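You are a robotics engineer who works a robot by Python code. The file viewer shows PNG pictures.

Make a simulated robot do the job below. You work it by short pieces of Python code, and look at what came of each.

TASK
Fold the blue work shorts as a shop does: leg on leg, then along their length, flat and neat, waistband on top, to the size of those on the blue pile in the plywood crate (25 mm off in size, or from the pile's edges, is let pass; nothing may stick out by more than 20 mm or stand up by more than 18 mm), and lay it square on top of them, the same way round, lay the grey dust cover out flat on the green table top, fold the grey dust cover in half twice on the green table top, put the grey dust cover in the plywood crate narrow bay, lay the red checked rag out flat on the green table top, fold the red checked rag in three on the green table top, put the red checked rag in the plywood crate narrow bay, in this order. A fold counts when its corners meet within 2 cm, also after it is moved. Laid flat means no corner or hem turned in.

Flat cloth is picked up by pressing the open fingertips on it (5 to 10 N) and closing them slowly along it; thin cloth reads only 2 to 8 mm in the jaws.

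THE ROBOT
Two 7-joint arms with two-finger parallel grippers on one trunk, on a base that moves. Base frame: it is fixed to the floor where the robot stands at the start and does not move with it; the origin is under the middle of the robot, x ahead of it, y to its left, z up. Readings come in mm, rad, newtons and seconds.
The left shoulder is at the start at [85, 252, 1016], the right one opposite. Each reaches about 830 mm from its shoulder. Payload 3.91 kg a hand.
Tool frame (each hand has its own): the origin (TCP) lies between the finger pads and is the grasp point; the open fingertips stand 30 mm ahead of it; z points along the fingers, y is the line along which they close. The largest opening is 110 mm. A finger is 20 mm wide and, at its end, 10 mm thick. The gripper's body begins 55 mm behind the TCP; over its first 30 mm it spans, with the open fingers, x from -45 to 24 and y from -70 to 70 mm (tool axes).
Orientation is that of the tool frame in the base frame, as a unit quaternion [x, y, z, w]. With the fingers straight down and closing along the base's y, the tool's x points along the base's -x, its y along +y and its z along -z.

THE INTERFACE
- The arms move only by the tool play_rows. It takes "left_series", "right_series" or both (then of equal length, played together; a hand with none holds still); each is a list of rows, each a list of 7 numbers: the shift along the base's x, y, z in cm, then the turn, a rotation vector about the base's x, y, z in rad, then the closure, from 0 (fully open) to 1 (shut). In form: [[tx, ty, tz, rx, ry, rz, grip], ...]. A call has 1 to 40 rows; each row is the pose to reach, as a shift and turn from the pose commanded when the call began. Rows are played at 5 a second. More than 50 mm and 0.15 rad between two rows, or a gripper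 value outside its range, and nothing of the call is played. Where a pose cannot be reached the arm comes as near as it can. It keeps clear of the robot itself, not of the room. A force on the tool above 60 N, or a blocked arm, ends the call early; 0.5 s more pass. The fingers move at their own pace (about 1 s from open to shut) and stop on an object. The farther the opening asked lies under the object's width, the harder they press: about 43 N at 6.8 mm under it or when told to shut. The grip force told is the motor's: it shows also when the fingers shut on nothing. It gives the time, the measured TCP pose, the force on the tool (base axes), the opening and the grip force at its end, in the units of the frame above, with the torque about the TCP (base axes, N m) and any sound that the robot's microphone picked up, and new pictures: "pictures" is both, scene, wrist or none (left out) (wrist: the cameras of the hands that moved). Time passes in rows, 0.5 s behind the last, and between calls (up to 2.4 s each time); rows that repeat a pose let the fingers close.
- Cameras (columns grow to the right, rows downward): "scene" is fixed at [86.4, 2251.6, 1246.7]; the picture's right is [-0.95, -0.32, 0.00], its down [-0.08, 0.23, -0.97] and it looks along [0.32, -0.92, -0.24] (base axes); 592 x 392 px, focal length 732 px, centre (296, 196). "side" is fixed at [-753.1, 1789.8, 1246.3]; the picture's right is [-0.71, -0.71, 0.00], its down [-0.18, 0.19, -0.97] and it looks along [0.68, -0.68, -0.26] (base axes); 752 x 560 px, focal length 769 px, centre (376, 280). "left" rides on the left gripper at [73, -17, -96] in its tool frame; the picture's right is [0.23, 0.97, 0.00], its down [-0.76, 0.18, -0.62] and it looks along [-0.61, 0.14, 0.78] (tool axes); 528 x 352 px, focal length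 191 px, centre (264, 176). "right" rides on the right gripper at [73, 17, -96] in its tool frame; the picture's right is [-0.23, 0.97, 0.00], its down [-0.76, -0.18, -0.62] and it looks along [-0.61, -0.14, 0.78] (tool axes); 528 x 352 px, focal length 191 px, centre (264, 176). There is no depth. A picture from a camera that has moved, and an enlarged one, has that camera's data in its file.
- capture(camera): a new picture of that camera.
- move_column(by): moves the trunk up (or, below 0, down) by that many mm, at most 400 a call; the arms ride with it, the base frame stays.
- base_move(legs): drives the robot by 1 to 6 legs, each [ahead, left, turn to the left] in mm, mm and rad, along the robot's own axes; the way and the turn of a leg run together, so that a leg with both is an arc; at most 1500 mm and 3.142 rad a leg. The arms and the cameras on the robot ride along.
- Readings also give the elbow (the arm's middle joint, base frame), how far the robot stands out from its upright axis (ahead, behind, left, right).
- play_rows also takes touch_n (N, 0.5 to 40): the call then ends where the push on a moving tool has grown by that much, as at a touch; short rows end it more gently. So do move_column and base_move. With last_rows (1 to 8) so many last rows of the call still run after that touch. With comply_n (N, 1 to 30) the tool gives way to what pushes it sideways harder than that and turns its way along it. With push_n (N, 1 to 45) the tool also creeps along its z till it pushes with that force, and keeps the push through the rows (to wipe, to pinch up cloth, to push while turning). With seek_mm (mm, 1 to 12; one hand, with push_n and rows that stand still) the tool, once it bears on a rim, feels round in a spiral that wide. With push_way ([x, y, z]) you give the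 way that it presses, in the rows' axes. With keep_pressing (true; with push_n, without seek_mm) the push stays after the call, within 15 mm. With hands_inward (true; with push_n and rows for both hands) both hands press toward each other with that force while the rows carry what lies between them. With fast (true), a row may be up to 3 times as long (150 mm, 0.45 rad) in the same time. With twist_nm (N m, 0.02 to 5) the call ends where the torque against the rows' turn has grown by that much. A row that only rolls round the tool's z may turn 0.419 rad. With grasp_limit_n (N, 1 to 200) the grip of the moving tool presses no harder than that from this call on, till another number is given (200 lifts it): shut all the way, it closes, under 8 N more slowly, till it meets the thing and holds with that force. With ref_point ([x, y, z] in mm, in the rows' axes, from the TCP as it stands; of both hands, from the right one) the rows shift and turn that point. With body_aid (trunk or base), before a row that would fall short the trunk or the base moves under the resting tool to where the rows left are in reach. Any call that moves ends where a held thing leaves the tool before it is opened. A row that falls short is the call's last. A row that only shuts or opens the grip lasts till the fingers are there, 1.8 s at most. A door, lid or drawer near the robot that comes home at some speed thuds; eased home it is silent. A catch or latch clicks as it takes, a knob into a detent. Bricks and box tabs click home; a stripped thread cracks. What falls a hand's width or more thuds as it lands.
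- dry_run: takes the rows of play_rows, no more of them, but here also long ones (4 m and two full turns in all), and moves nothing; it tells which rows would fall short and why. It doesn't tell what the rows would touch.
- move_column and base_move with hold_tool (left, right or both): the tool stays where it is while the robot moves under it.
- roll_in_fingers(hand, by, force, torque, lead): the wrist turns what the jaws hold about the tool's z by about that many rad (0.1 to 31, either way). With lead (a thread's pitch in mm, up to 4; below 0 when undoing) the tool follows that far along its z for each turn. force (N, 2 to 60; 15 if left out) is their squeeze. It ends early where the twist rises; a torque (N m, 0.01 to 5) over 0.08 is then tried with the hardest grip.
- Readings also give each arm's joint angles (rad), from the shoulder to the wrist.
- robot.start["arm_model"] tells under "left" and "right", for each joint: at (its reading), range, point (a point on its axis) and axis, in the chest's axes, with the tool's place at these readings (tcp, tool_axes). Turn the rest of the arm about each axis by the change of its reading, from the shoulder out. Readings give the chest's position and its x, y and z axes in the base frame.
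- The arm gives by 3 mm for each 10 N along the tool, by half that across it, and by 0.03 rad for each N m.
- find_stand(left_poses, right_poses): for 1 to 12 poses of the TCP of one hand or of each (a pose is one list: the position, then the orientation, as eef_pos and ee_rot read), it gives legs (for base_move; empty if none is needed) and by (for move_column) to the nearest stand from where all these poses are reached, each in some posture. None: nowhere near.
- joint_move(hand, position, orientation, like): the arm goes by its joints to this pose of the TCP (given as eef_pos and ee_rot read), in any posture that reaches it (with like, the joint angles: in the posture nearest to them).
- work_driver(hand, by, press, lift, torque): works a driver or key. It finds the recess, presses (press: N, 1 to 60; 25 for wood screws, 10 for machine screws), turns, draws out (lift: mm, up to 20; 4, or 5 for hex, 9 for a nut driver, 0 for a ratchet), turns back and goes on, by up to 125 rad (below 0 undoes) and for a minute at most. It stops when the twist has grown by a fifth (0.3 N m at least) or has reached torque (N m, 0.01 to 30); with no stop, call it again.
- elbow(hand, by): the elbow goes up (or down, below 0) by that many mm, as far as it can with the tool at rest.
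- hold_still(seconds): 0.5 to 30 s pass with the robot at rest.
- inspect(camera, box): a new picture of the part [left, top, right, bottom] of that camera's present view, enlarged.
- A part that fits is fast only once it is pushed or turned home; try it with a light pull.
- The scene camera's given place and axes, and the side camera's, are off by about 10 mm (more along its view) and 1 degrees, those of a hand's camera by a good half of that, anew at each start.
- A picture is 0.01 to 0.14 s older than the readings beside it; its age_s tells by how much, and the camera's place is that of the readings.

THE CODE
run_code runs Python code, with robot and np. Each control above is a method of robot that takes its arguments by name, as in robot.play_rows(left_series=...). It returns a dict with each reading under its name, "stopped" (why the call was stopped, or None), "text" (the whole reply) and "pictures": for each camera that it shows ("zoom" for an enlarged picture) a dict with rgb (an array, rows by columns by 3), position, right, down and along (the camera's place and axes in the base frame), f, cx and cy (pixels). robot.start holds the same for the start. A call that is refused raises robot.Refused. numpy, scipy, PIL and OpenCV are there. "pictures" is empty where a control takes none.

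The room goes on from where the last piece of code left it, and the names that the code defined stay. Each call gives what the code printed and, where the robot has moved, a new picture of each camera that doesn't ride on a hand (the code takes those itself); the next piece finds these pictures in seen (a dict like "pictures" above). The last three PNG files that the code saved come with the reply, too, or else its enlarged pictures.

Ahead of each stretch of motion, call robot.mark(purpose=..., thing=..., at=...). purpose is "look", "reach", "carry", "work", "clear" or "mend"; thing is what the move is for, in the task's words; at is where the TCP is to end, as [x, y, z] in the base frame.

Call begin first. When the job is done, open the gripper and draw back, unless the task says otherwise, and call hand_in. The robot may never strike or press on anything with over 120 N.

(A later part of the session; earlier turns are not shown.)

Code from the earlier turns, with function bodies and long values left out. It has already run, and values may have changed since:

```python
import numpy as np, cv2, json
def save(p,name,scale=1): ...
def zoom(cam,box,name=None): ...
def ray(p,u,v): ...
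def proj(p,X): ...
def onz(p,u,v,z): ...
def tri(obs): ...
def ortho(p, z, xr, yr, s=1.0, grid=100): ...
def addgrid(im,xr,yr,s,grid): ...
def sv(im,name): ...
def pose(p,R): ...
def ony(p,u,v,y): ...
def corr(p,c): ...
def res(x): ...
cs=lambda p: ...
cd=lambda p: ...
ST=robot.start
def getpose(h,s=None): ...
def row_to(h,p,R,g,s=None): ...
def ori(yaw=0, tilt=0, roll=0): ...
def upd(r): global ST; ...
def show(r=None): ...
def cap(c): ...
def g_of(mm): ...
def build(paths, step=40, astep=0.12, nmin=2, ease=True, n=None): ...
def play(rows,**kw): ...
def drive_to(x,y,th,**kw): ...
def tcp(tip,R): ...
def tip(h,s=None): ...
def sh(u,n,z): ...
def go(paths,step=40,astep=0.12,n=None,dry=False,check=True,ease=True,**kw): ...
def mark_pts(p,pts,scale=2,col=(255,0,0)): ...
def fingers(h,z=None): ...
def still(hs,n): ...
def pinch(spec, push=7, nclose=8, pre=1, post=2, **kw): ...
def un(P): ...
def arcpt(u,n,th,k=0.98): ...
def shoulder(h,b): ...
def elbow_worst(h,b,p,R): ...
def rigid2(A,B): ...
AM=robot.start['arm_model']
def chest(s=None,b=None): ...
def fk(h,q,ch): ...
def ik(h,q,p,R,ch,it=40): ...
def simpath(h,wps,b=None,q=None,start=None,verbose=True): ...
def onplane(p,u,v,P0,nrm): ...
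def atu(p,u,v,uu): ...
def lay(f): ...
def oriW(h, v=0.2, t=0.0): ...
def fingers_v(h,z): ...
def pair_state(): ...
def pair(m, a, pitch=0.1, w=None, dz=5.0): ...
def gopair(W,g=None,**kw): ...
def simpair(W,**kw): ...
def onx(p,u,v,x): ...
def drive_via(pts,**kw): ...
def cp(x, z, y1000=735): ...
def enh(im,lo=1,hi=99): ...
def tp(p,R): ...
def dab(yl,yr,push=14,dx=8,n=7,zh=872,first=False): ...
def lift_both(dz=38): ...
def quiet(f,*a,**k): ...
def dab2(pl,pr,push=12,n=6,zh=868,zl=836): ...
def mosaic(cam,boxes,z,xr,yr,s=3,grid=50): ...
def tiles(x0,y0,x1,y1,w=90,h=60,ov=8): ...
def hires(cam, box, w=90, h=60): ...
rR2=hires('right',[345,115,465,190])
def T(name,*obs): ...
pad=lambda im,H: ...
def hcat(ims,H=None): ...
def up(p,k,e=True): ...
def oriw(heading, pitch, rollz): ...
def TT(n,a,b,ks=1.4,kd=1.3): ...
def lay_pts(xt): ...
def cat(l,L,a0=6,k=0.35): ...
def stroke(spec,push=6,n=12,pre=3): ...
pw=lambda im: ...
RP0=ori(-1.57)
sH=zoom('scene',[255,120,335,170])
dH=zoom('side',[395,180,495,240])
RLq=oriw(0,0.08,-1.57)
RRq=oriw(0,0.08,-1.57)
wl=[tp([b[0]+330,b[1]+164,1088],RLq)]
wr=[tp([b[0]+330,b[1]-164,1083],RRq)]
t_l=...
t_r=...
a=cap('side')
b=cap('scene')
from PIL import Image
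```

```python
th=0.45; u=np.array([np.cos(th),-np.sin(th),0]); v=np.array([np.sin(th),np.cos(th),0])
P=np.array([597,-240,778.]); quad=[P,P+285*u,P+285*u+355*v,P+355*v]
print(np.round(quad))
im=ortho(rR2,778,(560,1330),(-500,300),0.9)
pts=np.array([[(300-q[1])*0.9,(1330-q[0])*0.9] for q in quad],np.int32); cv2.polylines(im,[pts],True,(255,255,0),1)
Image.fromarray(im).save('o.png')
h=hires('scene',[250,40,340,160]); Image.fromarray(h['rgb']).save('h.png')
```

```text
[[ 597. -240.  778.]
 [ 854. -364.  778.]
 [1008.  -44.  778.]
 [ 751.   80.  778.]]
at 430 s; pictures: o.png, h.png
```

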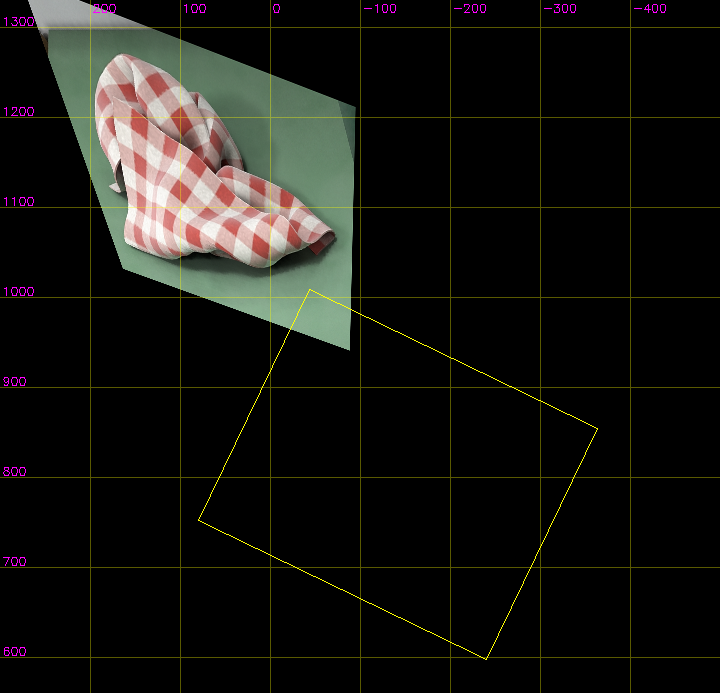

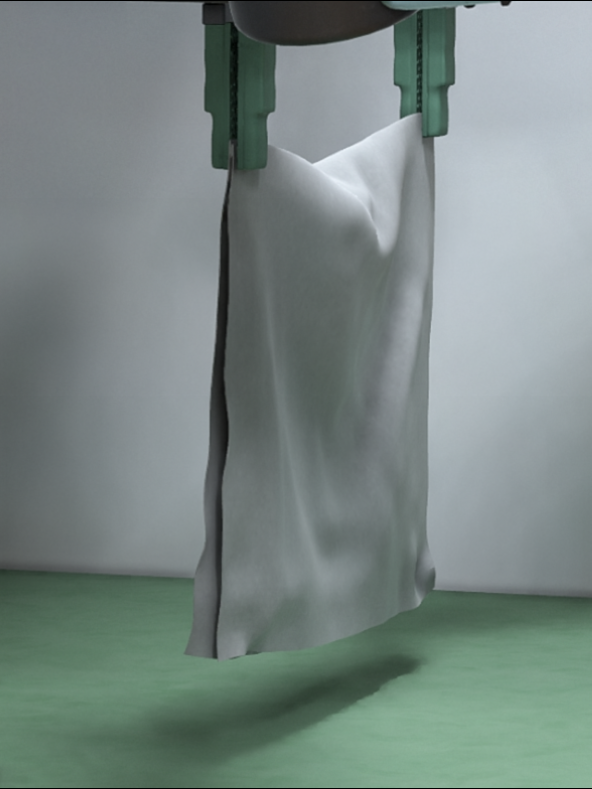

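```python
def uv(th): return np.array([np.cos(th),-np.sin(th),0]),np.array([np.sin(th),np.cos(th),0])
def fs(L=None,Rr=None):
    kw={}
    if L: kw['left_poses']=[[*map(float,tcp(p,R)),*map(float,R.as_quat())] for p,R in L]
    if Rr: kw['right_poses']=[[*map(float,tcp(p,R)),*map(float,R.as_quat())] for p,R in Rr]
    r=robot.find_stand(**kw); print(r['text'][:400])
th=0.45; u,v=uv(th); P=np.array([597,-250,778.])
Kf=P+262*u+13*v+[0,0,4]; Qf=P+262*u+342*v+[0,0,8]; M=P+355*v
print(Kf,Qf,M)
Pt=P+[30,5,5]
for pit in (0.9,1.2):
  for hd in (0.0,-0.4):
    print('pitch',pit,'hd',hd)
    fs([(Pt,oriw(hd,pit,-1.57+hd))],[(Kf,oriw(0,0.2,-1.57-th))])
for b in [(100,-200,0),(130,-150,-0.2),(150,-100,0),(100,-250,0.2)]:
  print('b',b)
  for pit,hd in ((0.9,0.0),(1.2,0.0),(1.2,-0.4)):
    R=oriw(hd,pit,-1.57+hd); p0=np.array([b[0]+480,b[1]+150,900.])
    simpath('left',[(p0,ori(-1.57)),(tcp(Pt,R),R)],b=b)
  R=oriw(0,0.2,-1.57-th); simpath('right',[(tcp(Kf,R),R)],b=b)
print(AM['left']['range'])
```

```text
[ 838.572 -352.255  782.   ] [981.675 -56.008 786.   ] [751.413  69.659 778.   ]
pitch 0.9 hd 0.0
legs: [[-150.0, 0.0, 0.0]]
by: -100.0
pitch 0.9 hd -0.4
legs: [[-150.0, 0.0, 0.0]]
by: -100.0
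pitch 1.2 hd 0.0
legs: [[-150.0, 0.0, 0.0]]
by: -100.0
pitch 1.2 hd -0.4
legs: [[-150.0, 0.0, 0.0]]
by: -100.0
b (100, -200, 0)
left q [ 1.81  0.11 -1.54  1.94  0.31 -1.82  0.05] min margin -0.09 j6 err 0 elbow [496.  60. 895.] min y 60 z 841
left q [ 1.79  0.1  -1.73  1.95 -0.04 -1.85  0.14] min margin -0.09 j6 err 0 elbow [491.  55. 883.] min y 55 z 841
left q [ 1.6   0.36 -1.53  2.12 -0.15 -1.37 -0.22] min margin -0.09 j6 err 0 elbow [454. 142. 839.] min y 91 z 839
right q [ 1.99  0.15 -1.08  0.74 -2.14  1.55 -0.62] min margin 0.12 j6 err 0 elbow [ 514. -476.  965.] min y -679 z 873
b (130, -150, -0.2)
left q [ 1.81  0.15 -1.56  2.03  0.34 -2.02  0.22] min margin -0.09 j6 err 0 elbow [572.  40. 894.] min y 40 z 836
left q [ 1.8   0.11 -1.76  2.02  0.01 -2.09  0.27] min margin -0.09 j6 err 0 elbow [567.  27. 887.] min y 27 z 836
left q [ 1.62  0.39 -1.62  2.22 -0.2  -1.65 -0.08] min margin -0.09 j6 err 0 elbow [548. 123. 846.] min y 70 z 836
right q [ 2.04 -0.08 -1.11  0.5  -2.12  1.47 -0.8 ] min margin 0.12 j6 err 0 elbow [ 495. -425.  983.] min y -673 z 871
b (150, -100, 0)
left q [ 1.86 -0.21 -1.64  1.72  0.39 -1.88  0.2 ] min margin -0.09 j6 err 0 elbow [537.  52. 915.] min y 52 z 841
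left q [ 1.85 -0.25 -1.82  1.71  0.1  -1.95  0.28] min margin -0.09 j6 err 0 elbow [530.  41. 906.] min y 41 z 841
left q [ 1.73  0.02 -1.72  1.96 -0.1  -1.58 -0.03] min margin -0.09 j6 err 0 elbow [533. 129. 867.] min y 129 z 841
right q [ 1.85  0.51 -1.02  1.21 -2.09  1.65 -0.57] min margin 0.13 j6 err 0 elbow [ 527. -492.  934.] min y -585 z 877
b (100, -250, 0.2)
left q [ 1.81  0.05 -1.55  1.89  0.31 -1.68 -0.06] min margin -0.05 j6 err 0 elbow [441.  62. 895.] min y 62 z 847
left q [ 1.77  0.05 -1.72  1.92 -0.06 -1.68  0.06] min margin -0.05 j6 err 0 elbow [434.  63. 879.] min y 63 z 847
left q [ 1.58  0.3  -1.49  2.04 -0.09 -1.18 -0.34] min margin -0.05 j6 err 0 elbow [383. 137. 832.] min y 97 z 832
right q [ 1.89  0.44 -1.03  1.1  -2.14  1.65 -0.4 ] min margin 0.13 j6 err 0 elbow [ 554. -536.  940.] min y -668 z 876
[[-1.15192, 2.96706], [-0.40143, 2.56563], [-2.56563, 2.56563], [0.03491, 2.51327], [-2.86234, 2.86234], [-2.00713, 2.00713], [-3.00197, 3.00197]]
at 430 s; pictures: scene, side
```

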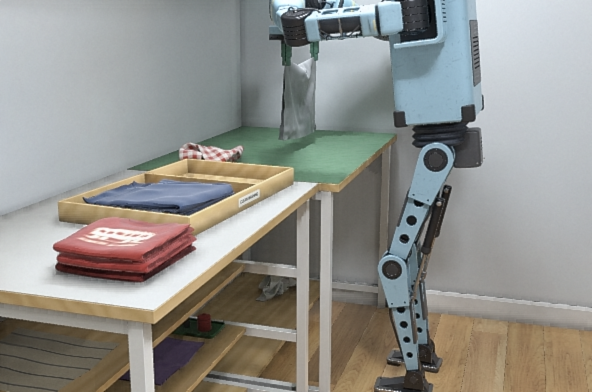

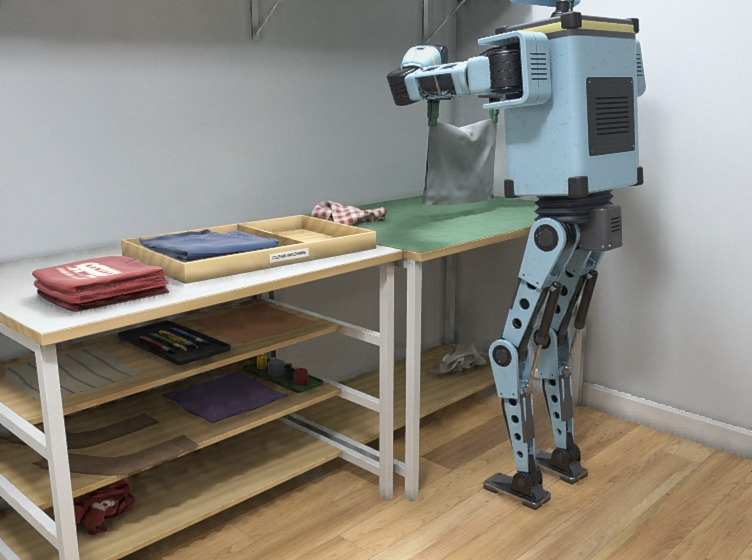

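```python
def foldpose(s,th,P0,P1,K0,K1,H=120,yawK=3.0,hd0=-0.35,hd1=-1.2,p0=1.2,p1=0.95):
    a=np.pi*s; f=0.5-0.5*np.cos(a); z=H*np.sin(a)**0.8
    pl=P0+(P1-P0)*f+[0,0,z]; pr=K0+(K1-K0)*f+[0,0,z]
    hd=hd0+(hd1-hd0)*s; pit=p0+(p1-p0)*s
    yawL=(-1.57+hd0)+((hd1+np.pi)-hd0)*s
    return (pl,oriw(hd,pit,yawL)),(pr,oriw(0,0.15,-1.57-th-yawK*s))
b0=np.array([170,-110,0.]); 
for b1 in (np.array([300,-20,0.]),np.array([300,40,-0.25]),np.array([320,-100,0.2])):
    print('b1',b1)
    Rl=oriw(-0.35,1.2,-1.92); ql=simpath('left',[(tcp(Pt,Rl),Rl)],b=b0,verbose=False); Rr=oriw(0,0.15,-1.57-th); qr=simpath('right',[(tcp(Kf,Rr),Rr)],b=b0,verbose=False)
    for s in np.linspace(0,1,7):
        b=b0+(b1-b0)*s; (pl,Rl),(pr,Rr)=foldpose(s,th,Pt,M+22*u-15*v+[0,0,15],Kf,Qf)
        ch=chest(b=b); ql,e1,el1,m1=ik('left',ql,tcp(pl,Rl),Rl,ch); qr,e2,el2,m2=ik('right',qr,tcp(pr,Rr),Rr,ch)
        print('%.2f'%s,ql.round(2),'m%.2f e%.0f'%(m1.min(),e1),el1.round(0),'|',qr.round(2),'m%.2f e%.0f'%(m2.min(),e2),el2.round(0))
```

```text
b1 [300. -20.   0.]
0.00 [ 1.78 -0.01 -1.79  2.01 -0.08 -1.71  0.07] m0.30 e0 [558. 108. 879.] | [ 1.85  0.52 -1.02  1.27 -2.06  1.71 -0.52] m0.30 e0 [ 545. -504.  932.]
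0.17 [ 1.71  0.06 -1.52  2.19  0.02 -1.68  0.26] m0.32 e0 [574. 146. 865.] | [ 1.91  0.5  -0.92  1.33 -2.05  1.87  0.01] m0.13 e0 [ 574. -486.  953.]
0.33 [ 1.58  0.18 -1.22  2.34  0.19 -1.62  0.46] m0.18 e0 [579. 203. 837.] | [ 1.97  0.38 -0.87  1.25 -2.1   1.96  0.53] m0.05 e0 [ 613. -433.  969.]
0.50 [ 1.43  0.31 -0.89  2.42  0.48 -1.54  0.65] m0.09 e0 [569. 267. 808.] | [ 2.02  0.19 -0.84  1.09 -2.2   1.97  1.03] m0.04 e0 [ 649. -359.  983.]
0.67 [ 1.26  0.42 -0.58  2.41  0.79 -1.46  0.82] m0.10 e0 [549. 322. 783.] | [ 2.04  0.01 -0.81  0.88 -2.31  1.91  1.5 ] m0.10 e0 [ 674. -285.  991.]
0.83 [ 1.09  0.45 -0.38  2.34  1.01 -1.44  1.01] m0.17 e0 [529. 353. 759.] | [ 2.   -0.1  -0.78  0.76 -2.42  1.83  1.99] m0.18 e0 [ 691. -233.  979.]
1.00 [ 0.92  0.42 -0.33  2.25  1.07 -1.43  1.22] m0.26 e0 [505. 358. 730.] | [ 1.83 -0.09 -0.74  0.88 -2.53  1.79  2.51] m0.22 e0 [ 702. -223.  923.]
b1 [300.    40.    -0.25]
0.00 [ 1.78 -0.01 -1.79  2.01 -0.08 -1.71  0.07] m0.30 e0 [558. 108. 879.] | [ 1.85  0.52 -1.02  1.27 -2.06  1.71 -0.52] m0.30 e0 [ 545. -504.  932.]
0.17 [ 1.7   0.06 -1.51  2.19  0.01 -1.71  0.27] m0.29 e0 [584. 141. 864.] | [ 1.93  0.45 -0.94  1.26 -2.06  1.86 -0.04] m0.15 e0 [ 566. -475.  957.]
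0.33 [ 1.57  0.18 -1.22  2.35  0.15 -1.69  0.48] m0.16 e0 [600. 194. 835.] | [ 2.01  0.28 -0.9   1.13 -2.12  1.92  0.44] m0.09 e0 [ 595. -413.  980.]
0.50 [ 1.4   0.33 -0.87  2.48  0.39 -1.63  0.7 ] m0.04 e0 [602. 258. 803.] | [ 2.09  0.04 -0.87  0.87 -2.21  1.88  0.89] m0.13 e0 [ 620. -328. 1005.]
0.67 [ 1.19  0.44 -0.51  2.52  0.68 -1.57  0.92] m-0.01 e0 [591. 320. 773.] | [ 2.19 -0.24 -0.85  0.44 -2.29  1.72  1.27] m0.17 e0 [ 629. -227. 1039.]
0.83 [ 0.96  0.47 -0.24  2.5   0.89 -1.52  1.13] m0.01 e0 [570. 360. 744.] | [ 2.23 -0.44 -0.79  0.1  -2.39  1.54  1.69] m-0.04 e14 [ 626. -150. 1053.]
1.00 [ 0.71  0.41 -0.14  2.44  0.92 -1.48  1.33] m0.07 e0 [535. 372. 713.] | [ 1.99 -0.37 -0.81  0.43 -2.48  1.57  2.29] m0.03 e12 [ 646. -164.  979.]
b1 [ 320.  -100.     0.2]
0.00 [ 1.78 -0.01 -1.79  2.01 -0.08 -1.71  0.07] m0.30 e0 [558. 108. 879.] | [ 1.85  0.52 -1.02  1.27 -2.06  1.71 -0.52] m0.30 e0 [ 545. -504.  932.]
0.17 [ 1.71  0.06 -1.52  2.21  0.02 -1.67  0.25] m0.31 e0 [569. 148. 865.] | [ 1.89  0.54 -0.91  1.39 -2.04  1.89  0.06] m0.11 e0 [ 584. -498.  949.]
0.33 [ 1.58  0.2  -1.23  2.37  0.23 -1.58  0.44] m0.15 e0 [565. 207. 838.] | [ 1.93  0.44 -0.84  1.37 -2.08  2.    0.63] m0.00 e0 [ 635. -453.  959.]
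0.50 [ 1.44  0.35 -0.89  2.43  0.57 -1.46  0.61] m0.08 e0 [543. 272. 814.] | [ 1.96  0.28 -0.8   1.26 -2.18  2.04  1.17] m-0.04 e0 [ 683. -386.  966.]
0.67 [ 1.3   0.48 -0.6   2.37  0.95 -1.36  0.74] m0.14 e0 [512. 322. 797.] | [ 1.96  0.13 -0.77  1.12 -2.31  2.02  1.68] m-0.01 e0 [ 717. -319.  965.]
0.83 [ 1.18  0.52 -0.46  2.25  1.2  -1.36  0.88] m0.26 e0 [490. 344. 781.] | [ 1.89  0.03 -0.73  1.06 -2.44  1.97  2.18] m0.04 e0 [ 740. -273.  943.]
1.00 [ 1.05  0.51 -0.44  2.13  1.29 -1.37  1.08] m0.38 e0 [471. 341. 758.] | [ 1.7   0.03 -0.67  1.17 -2.58  1.95  2.7 ] m0.06 e0 [ 753. -262.  884.]
at 430 s; pictures: none, as the robot has not moved
```

```python
th=0.45; u,v=uv(th); P=np.array([597,-250,778.])
Kf=P+268*u+13*v; Qf=P+268*u+341*v
bS=np.array([305,-110,0.])-250*u; bb=np.array([*ST['robot x, y, heading'][:2],0])
Ks=Kf-424*u; Qs=Qf-424*u
RL=oriw(-th,0.1,-1.57-th)
kl=Qs-bS+bb; kr=Ks-bS+bb; kl[2]=1093; kr[2]=1088
print(kl,kr,bS)
simpath('right',[(tcp(kr,RL),RL)]); simpath('left',[(tcp(kl,RL),RL)])
robot.mark(purpose='work',thing='grey dust cover',at=[float(x) for x in Qf+[0,0,35]])
go({'left':[tp(kl,RL)],'right':[tp(kr,RL)]},step=25)
drive_to(bS[0],bS[1],0)
print(tip('left'),tip('right'))
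```

```text
[ 973.365   -0.534 1093.   ] [ 830.697 -295.881 1088.   ] [79.888 -1.259  0.   ]
right q [ 1.44  0.66 -1.11  2.09 -1.71  1.95  0.21] min margin 0.06 j6 err 0 elbow [ 725. -563. 1201.] min y -617 z 1201
left q [ 1.55  0.44 -1.19  1.47  1.35 -1.79 -1.05] min margin 0.14 j6 err 0 elbow [ 767.  239. 1225.] min y 166 z 1224
stopped: None | base [448.4, -126.7, -0.005] chest [433.7, -127.3, 1261.2] out [580.0, 280.0, 450.0, 520.0]
left [969.9, 0.7, 1124.6] z [ 0.09 -0.04 -1.  ] y [ 0.9  -0.43  0.1 ] F [0.1, -0.2, 0.0] open 2.9 gf 16.2 elb [766.1, 244.9, 1244.9] q [ 1.63  0.46 -1.3   1.48  1.43 -1.72 -1.02]
right [826.5, -294.9, 1120.9] z [ 0.09 -0.04 -1.  ] y [ 0.9  -0.43  0.1 ] F [0.3, 0.1, -0.2] open 1.8 gf 42.8 elb [720.9, -577.9, 1255.8] q [ 1.67  0.72 -1.37  2.09 -1.6   1.76  0.23]
stopped: None | base [89.6, -3.4, 0.006] chest [71.8, -3.0, 1261.3] out [570.0, 280.0, 450.0, 520.0]
left [606.3, 131.0, 1125.2] z [ 0.09 -0.04 -1.  ] y [ 0.9  -0.42  0.1 ] F [-0.3, -0.9, 0.0] open 2.9 gf 16.4 elb [400.9, 372.8, 1245.0] q [ 1.63  0.46 -1.3   1.48  1.43 -1.72 -1.02]
right [466.7, -166.2, 1120.7] z [ 0.09 -0.04 -1.  ] y [ 0.9  -0.42  0.1 ] F [-0.2, -0.1, 0.1] open 1.8 gf 43.4 elb [365.0, -451.1, 1255.9] q [ 1.67  0.72 -1.37  2.09 -1.6   1.76  0.23]
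[ 609.039  129.834 1095.348] [ 469.354 -167.351 1090.84 ]
at 435 s; pictures: scene, side
```

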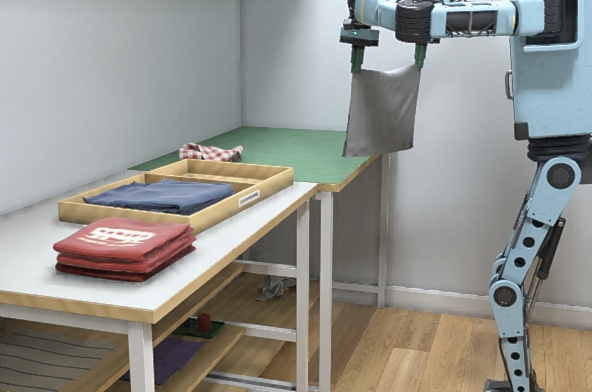

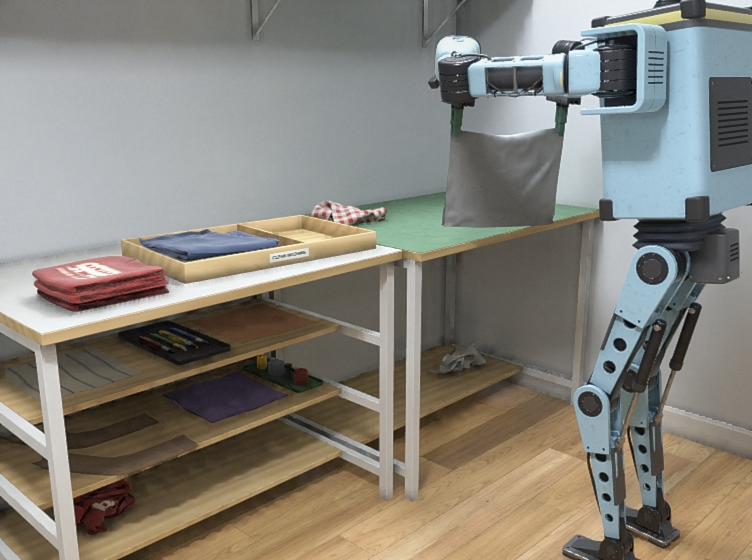

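```python
hA=hires('scene',[320,50,440,200],w=120,h=80); hB=hires('side',[420,110,580,270],w=160,h=119)
sv(hA['rgb'],'a.png'); sv(hB['rgb'],'b.png'); print(hA['rgb'].shape,hB['rgb'].shape)
for p in (cs(hA),cd(hB)):
    print([proj(p,x).round(0) for x in (tip('left'),tip('right'),np.array([625,130,778.]))])
L=cap('left'); Rr_=cap('right'); sv(hcat([up(L,1.5),up(Rr_,1.5)]),'c.png')
```

```text
(740, 592, 3) (752, 752, 3)
[array([170., 107.]), array([480.,  90.]), array([132., 623.])]
[array([159., 112.]), array([647., 108.]), array([123., 642.])]
at 438 s; pictures: a.png, b.png, c.png
```

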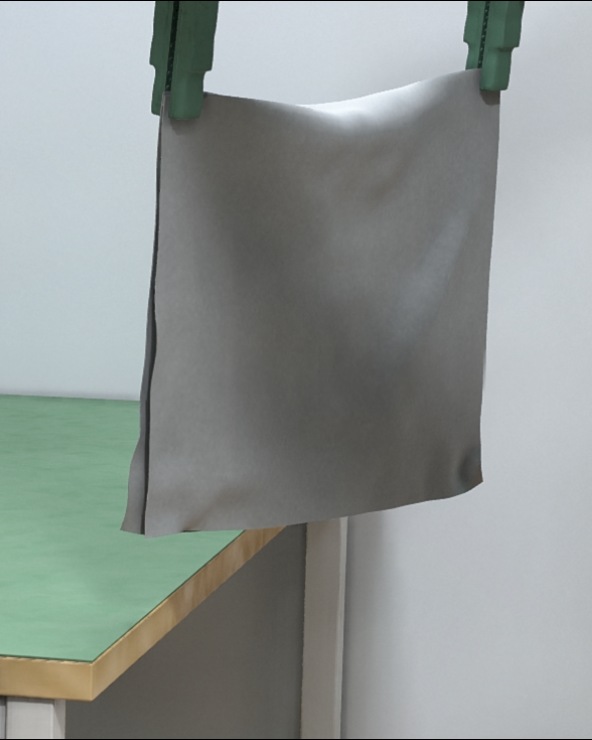

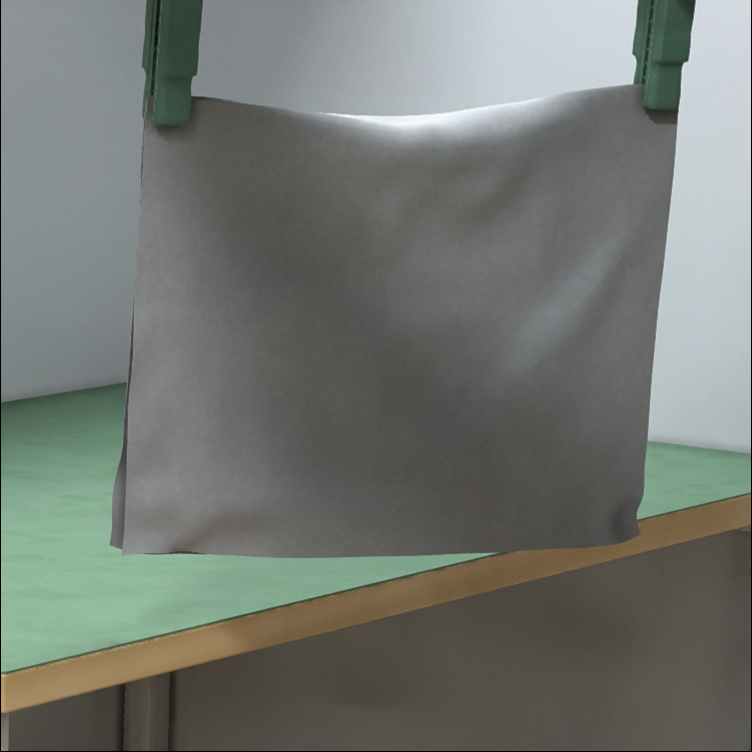

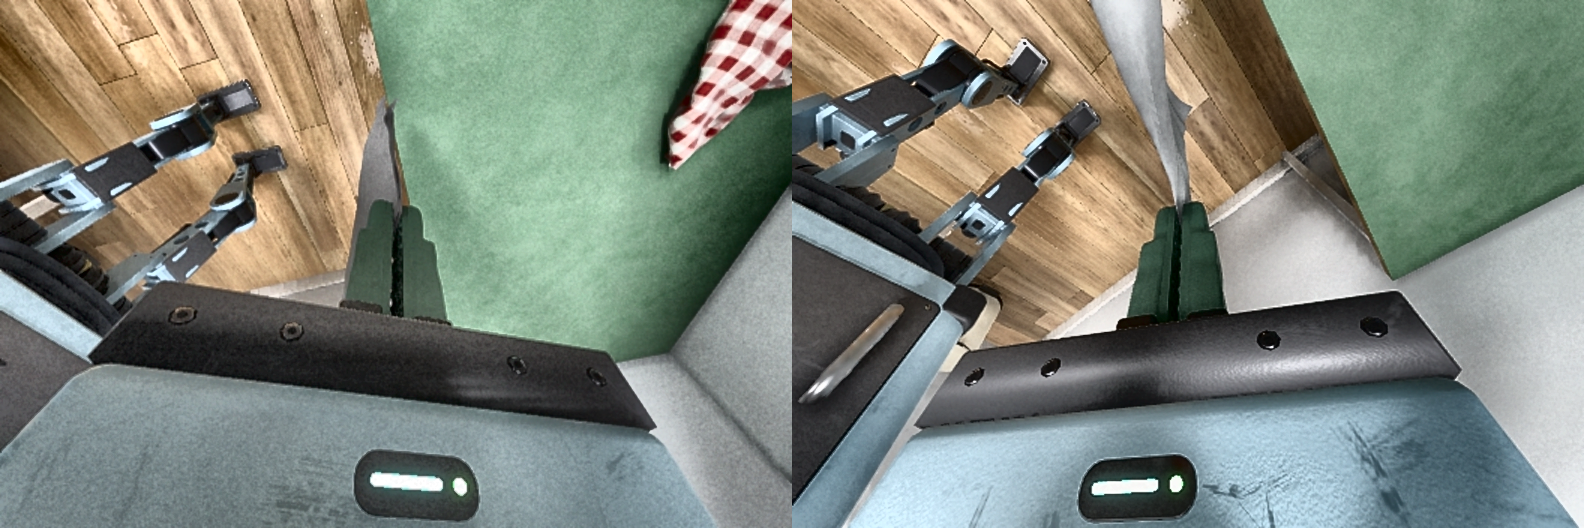

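```python
T('M far',(cs(hA),1,121,529),(cd(hB),1,110,546)); T('M near',(cs(hA),1,146,536),(cd(hB),1,122,553)); T('P near',(cs(hA),1,482,483),(cd(hB),1,640,535))
T('tipL',(cs(hA),1,180,119),(cd(hB),1,165,124)); T('tipR',(cs(hA),1,486,90),(cd(hB),1,655,108))
Rv=oriw(-th,0.03,-1.57-th)
l0,r0=tip('left'),tip('right')
go({'left':[tp(l0-24*u+[0,0,-35],Rv),tp(l0-26*u+[0,0,-88],Rv)],'right':[tp(r0-24*u+[0,0,-35],Rv),tp(r0-26*u+[0,0,-88],Rv)]},step=16)
hA=hires('scene',[320,80,440,230],w=120,h=80); sv(hA['rgb'],'a.png')
print(tip('left'),tip('right'))
```

```text
M far (array([631.6, 137. , 837.4]), [0.5, 0.5])
M near (array([613. , 147.9, 836.7]), [0.0, 0.0])
P near (array([ 456.9, -170.8,  826.8]), [0.3, 0.3])
tipL (array([ 601.9,  133. , 1088.7]), [0.2, 0.2])
tipR (array([ 466.4, -172.2, 1090.7]), [0.1, 0.1])
stopped: None | base [89.5, -3.4, 0.006] chest [72.3, -3.3, 1261.4] out [560.0, 280.0, 460.0, 520.0]
left [585.8, 141.1, 1037.0] z [ 0.03 -0.01 -1.  ] y [ 0.9  -0.43  0.03] F [-0.1, -0.6, 0.1] open 2.9 gf 15.7 elb [389.8, 384.0, 1199.8] q [ 1.48  0.5  -1.35  1.53  1.36 -1.65 -1.02]
right [445.4, -155.5, 1031.9] z [ 0.02 -0.01 -1.  ] y [ 0.9  -0.43  0.03] F [0.0, 0.0, 0.2] open 1.8 gf 43.1 elb [360.1, -450.1, 1207.2] q [ 1.5   0.72 -1.46  2.13 -1.74  1.64  0.28]
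[ 586.557  140.797 1007.011] [ 446.138 -155.886 1001.912]
at 440 s; pictures: scene, side, a.png
```

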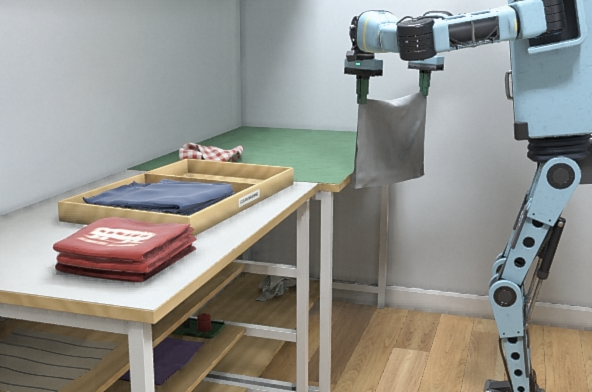

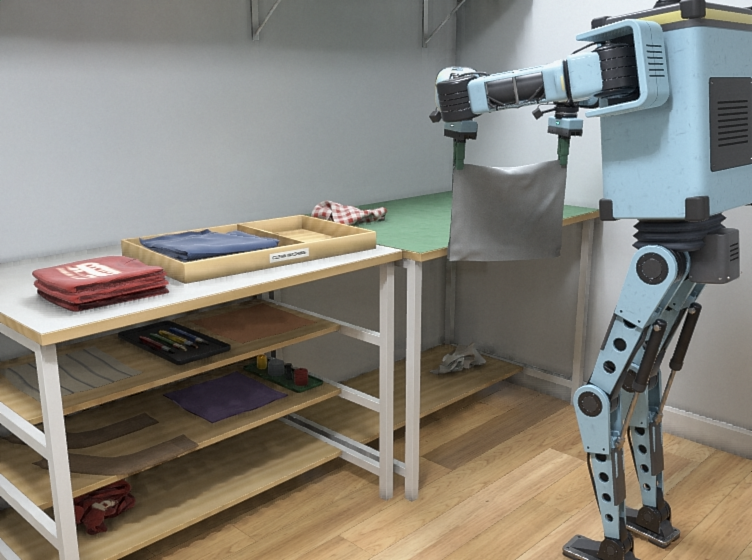

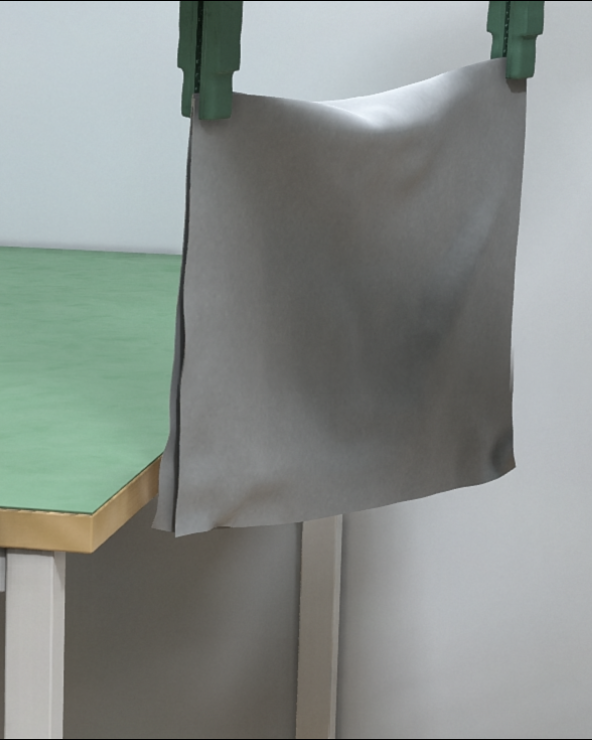

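```python
b=np.array(ST['robot x, y, heading']); t=b[:2]+245*u[:2]
drive_to(t[0],t[1],b[2])
print(tip('left'),tip('right'))
hA=hires('scene',[250,80,400,210],w=150,h=100); sv(hA['rgb'],'a.png')
L=cap('left'); Rr_=cap('right'); sv(hcat([up(L,1.5),up(Rr_,1.5)]),'c.png')
```

```text
stopped: None | base [309.7, -109.6, 0.001] chest [294.4, -110.5, 1261.4] out [560.0, 280.0, 460.0, 520.0]
left [807.4, 31.6, 1036.1] z [ 0.02 -0.01 -1.  ] y [ 0.9  -0.44  0.03] F [-0.1, -0.7, 0.1] open 2.9 gf 16.0 elb [612.9, 277.1, 1200.0] q [ 1.48  0.5  -1.35  1.54  1.36 -1.65 -1.02]
right [666.8, -264.8, 1032.0] z [ 0.02 -0.01 -1.  ] y [ 0.9  -0.44  0.03] F [0.4, 0.0, -0.3] open 1.8 gf 42.7 elb [579.0, -559.0, 1208.1] q [ 1.5   0.72 -1.46  2.13 -1.74  1.64  0.28]
[ 808.106   31.263 1006.11 ] [ 667.487 -265.22  1002.011]
at 444 s; pictures: scene, side, a.png, c.png
```

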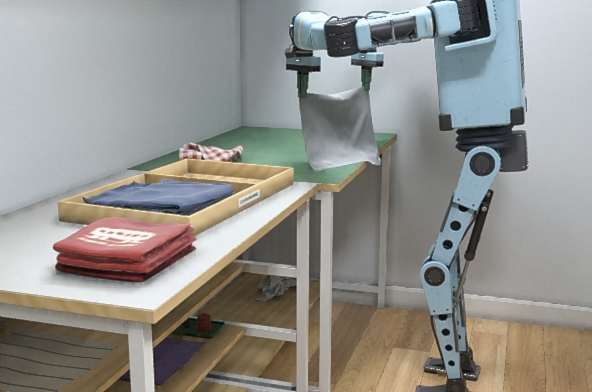

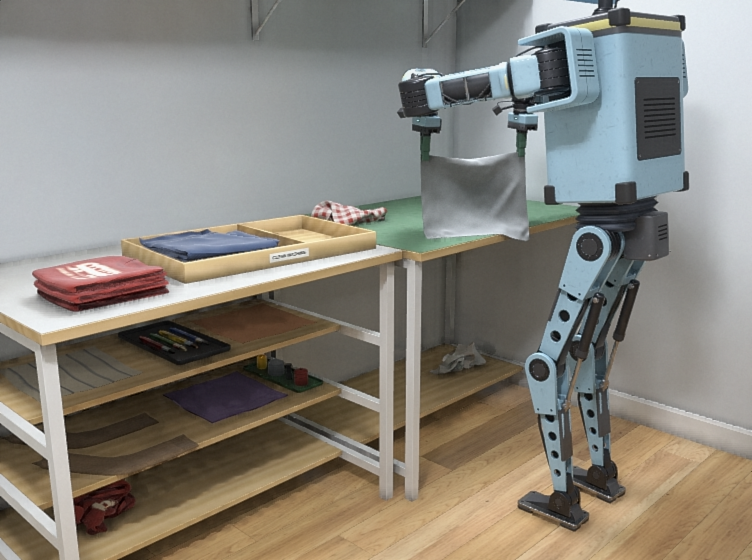

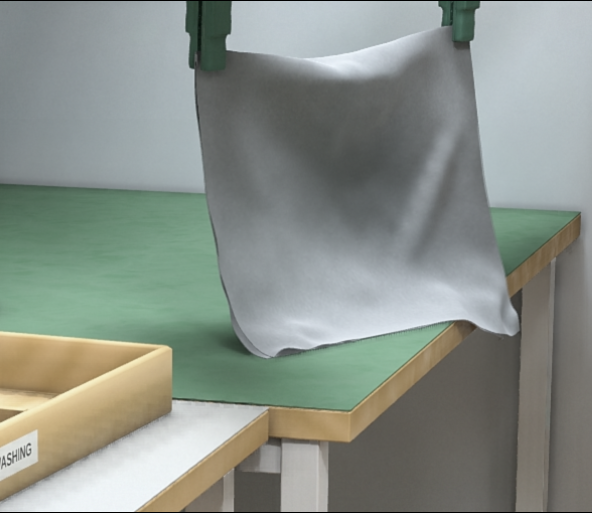

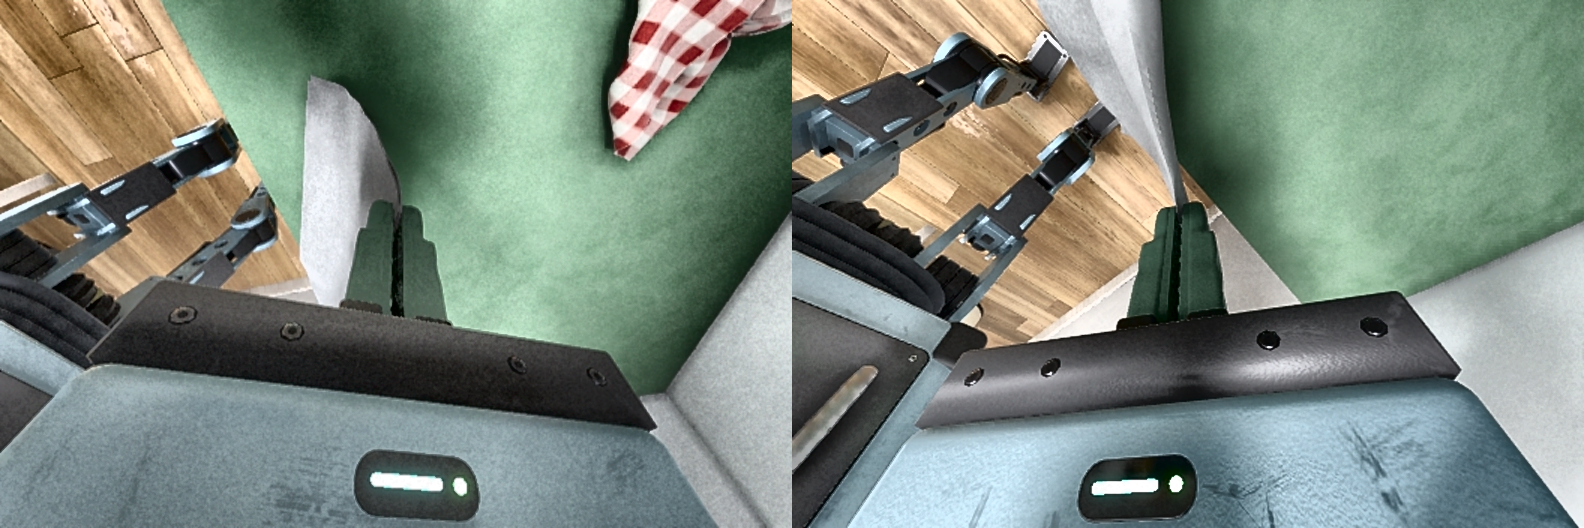

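```python
upd(robot.move_column(by=-150,hold_tool='both')); show()
l0,r0=tip('left'),tip('right')
ls=np.linspace(0,255,256); C=np.array([cat(l,255) for l in ls]); i0=np.argmin(abs(C[:,1]-222)); print(ls[i0],C[i0],255-C[i0,0])
wl=[];wr=[]
for l in np.linspace(ls[i0],232,7)[1:]:
    X,h=cat(l,255); f=(X-C[i0,0])/(255-C[i0,0]); d=182*f
    R_=oriw(-th,0.03,-1.57-th)
    wl.append(tp(np.r_[(l0+d*u)[:2],784+max(h,10)],R_)); wr.append(tp(np.r_[(r0+d*u)[:2],780+max(h,10)],R_))
    print(round(d),round(h))
wl.append(tp(np.r_[(l0+182*u)[:2],792],R_)); wr.append(tp(np.r_[(r0+182*u)[:2],788],R_))
simpath('right',[(w[0],w[1]) for w in wr]); simpath('left',[(w[0],w[1]) for w in wl])
go({'left':wl,'right':wr},step=18,dry=True)
```

```text
stopped: None | base [309.9, -109.7, 0.001] chest [363.0, -110.0, 1109.6] out [560.0, 300.0, 470.0, 510.0]
left [806.7, 31.7, 1037.4] z [ 0.03 -0.01 -1.  ] y [ 0.9  -0.44  0.03] F [-0.1, -0.8, 0.0] open 2.9 gf 16.0 elb [682.1, 283.7, 1091.2] q [ 2.01  0.52 -1.08  1.76  1.57 -2.01 -0.8 ]
right [666.3, -264.8, 1033.1] z [ 0.03 -0.01 -1.  ] y [ 0.9  -0.44  0.03] F [0.1, 0.0, -0.1] open 1.8 gf 42.5 elb [659.0, -547.0, 1104.0] q [ 2.06  0.67 -1.08  2.28 -1.3   1.96  0.54]
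20.0 [ 66.651 222.359] 188.34888233314527
57 176
103 131
138 88
164 50
177 20
182 3
right q [ 1.68  0.77 -1.29  1.76 -1.89  1.6  -0.18] min margin 0.07 j6 err 0 elbow [ 621. -573. 1005.] min y -580 z 1005
left q [ 1.85  0.02 -1.31  0.71  1.21 -1.52 -1.36] min margin 0.04 j6 err 0 elbow [ 706.  121. 1028.] min y 121 z 1028
DRY 19 every row is in reach
at 447 s; pictures: scene, side
```

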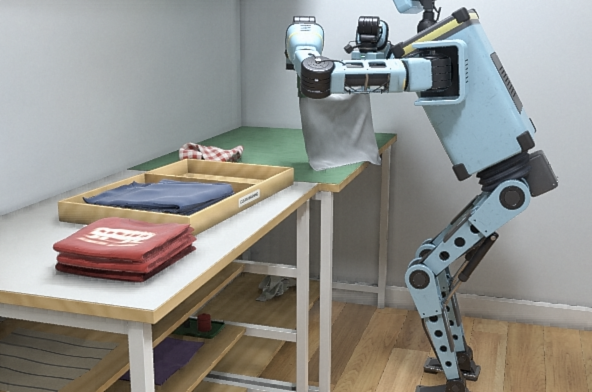

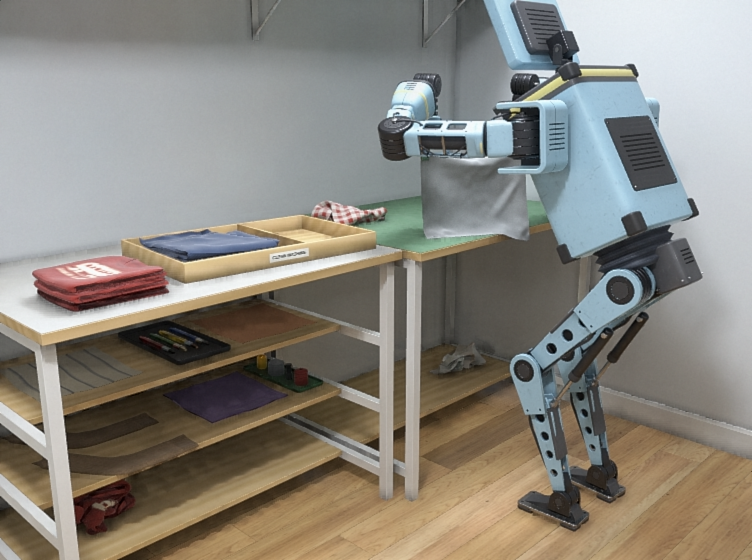

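```python
go({'left':wl,'right':wr},step=18)
print(tip('left'),tip('right'))
hA=hires('scene',[250,110,400,200],w=90,h=60); sv(hA['rgb'],'a.png')
hB=hires('side',[390,180,560,260],w=120,h=89); sv(hB['rgb'],'b.png')
L=cap('left'); Rr_=cap('right'); sv(hcat([up(L,1.5),up(Rr_,1.5)]),'c.png')
```

```text
stopped: None | base [310.0, -109.7, 0.001] chest [362.8, -110.1, 1109.0] out [720.0, 300.0, 310.0, 540.0]
left [970.6, -47.6, 821.0] z [ 0.03 -0.02 -1.  ] y [ 0.9  -0.43  0.03] F [-0.5, -0.5, 0.7] open 2.9 gf 15.8 elb [708.8, 124.1, 1042.0] q [ 1.91  0.04 -1.48  0.72  1.39 -1.46 -1.34]
right [830.6, -344.2, 817.9] z [ 0.02 -0.01 -1.  ] y [ 0.9  -0.44  0.03] F [0.4, -0.6, 1.8] open 1.8 gf 43.0 elb [628.0, -576.9, 1033.0] q [ 1.82  0.79 -1.47  1.76 -1.81  1.51 -0.15]
[971.455 -48.054 791.016] [ 831.338 -344.588  787.912]
at 451 s; pictures: scene, side, a.png, b.png, c.png
```

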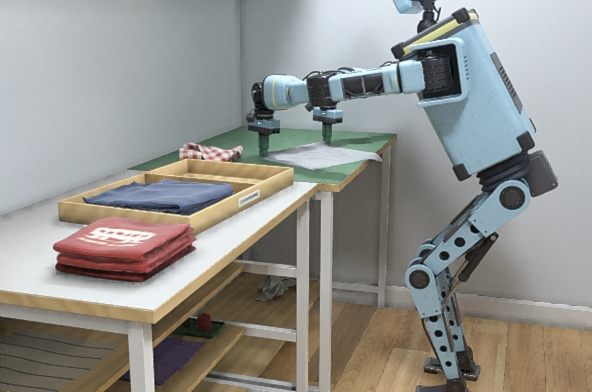

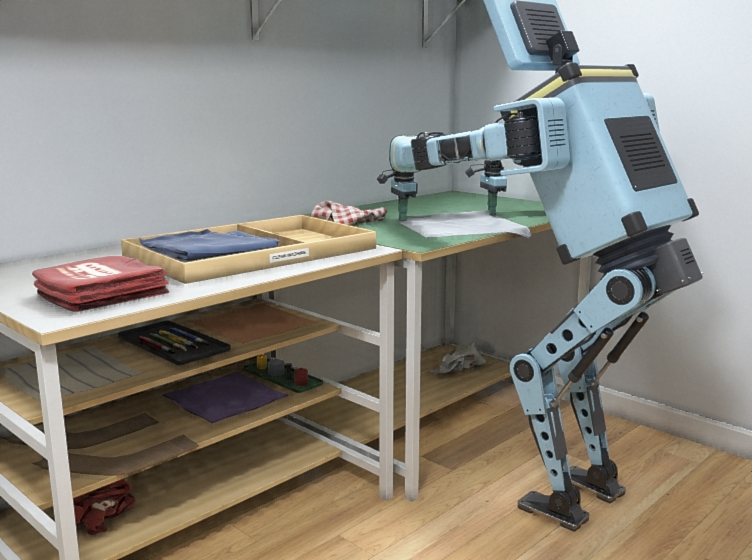

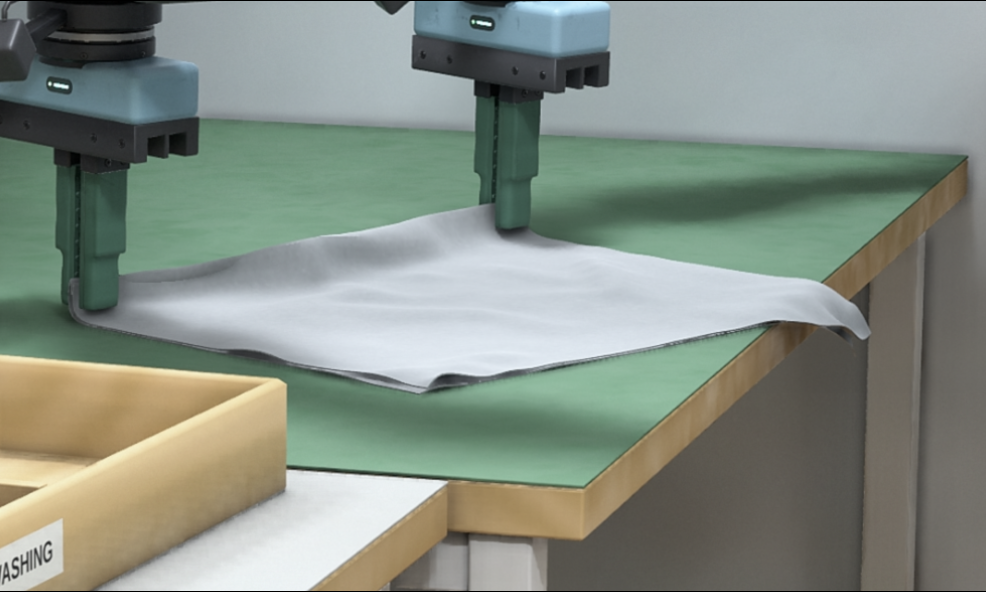

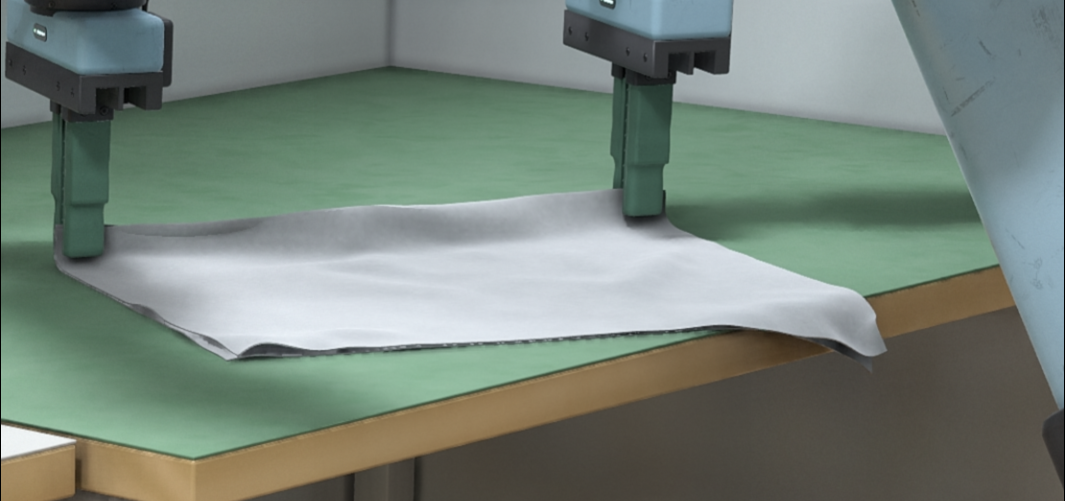

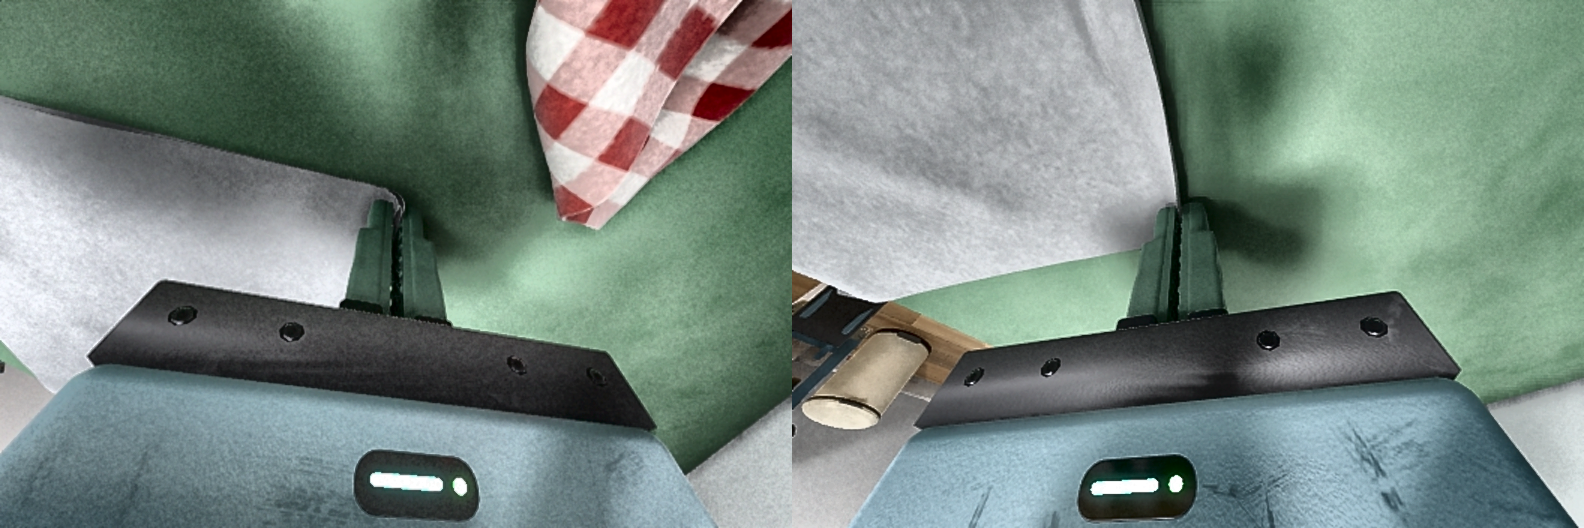

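```python
A,B=cs(hA),cd(hB)
T('P top',(A,1,870,337),(B,1,885,351)); T('P bot',(A,1,861,350),(B,1,871,374)); T('M bot',(A,1,421,392),(B,1,230,360)); T('M top',(A,1,428,385),(B,1,238,353))
T('tipL',(A,1,99,309),(B,1,84,257)); T('tipR',(A,1,512,229),(B,1,643,216)); T('tab corner',(A,1,584,488),(B,1,196,460))
T('hem@edge',(A,1,778,322),(B,1,735,327))
z1=zoom('scene',[358,145,394,169]); z2=zoom('side',[498,216,543,250]); sv(hcat([up(z1,1.3),up(z2,1.0)]),'a.png')
```

```text
P top (array([ 590.8, -246.5,  759.1]), [0.8, 0.8])
P bot (array([ 594. , -240. ,  750.4]), [1.8, 1.8])
M bot (array([745.7,  77.1, 779.4]), [0.6, 0.6])
M top (array([743. ,  74.5, 782.7]), [0.5, 0.5])
tipL (array([958.3, -47.5, 784.9]), [0.3, 0.3])
tipR (array([ 819.7, -349.3,  787.2]), [0.1, 0.1])
tab corner (array([620.8, 241.3, 776.5]), [0.4, 0.4])
hem@edge (array([ 622.9, -161.5,  779.5]), [0.1, 0.1])
at 451 s; pictures: a.png
```

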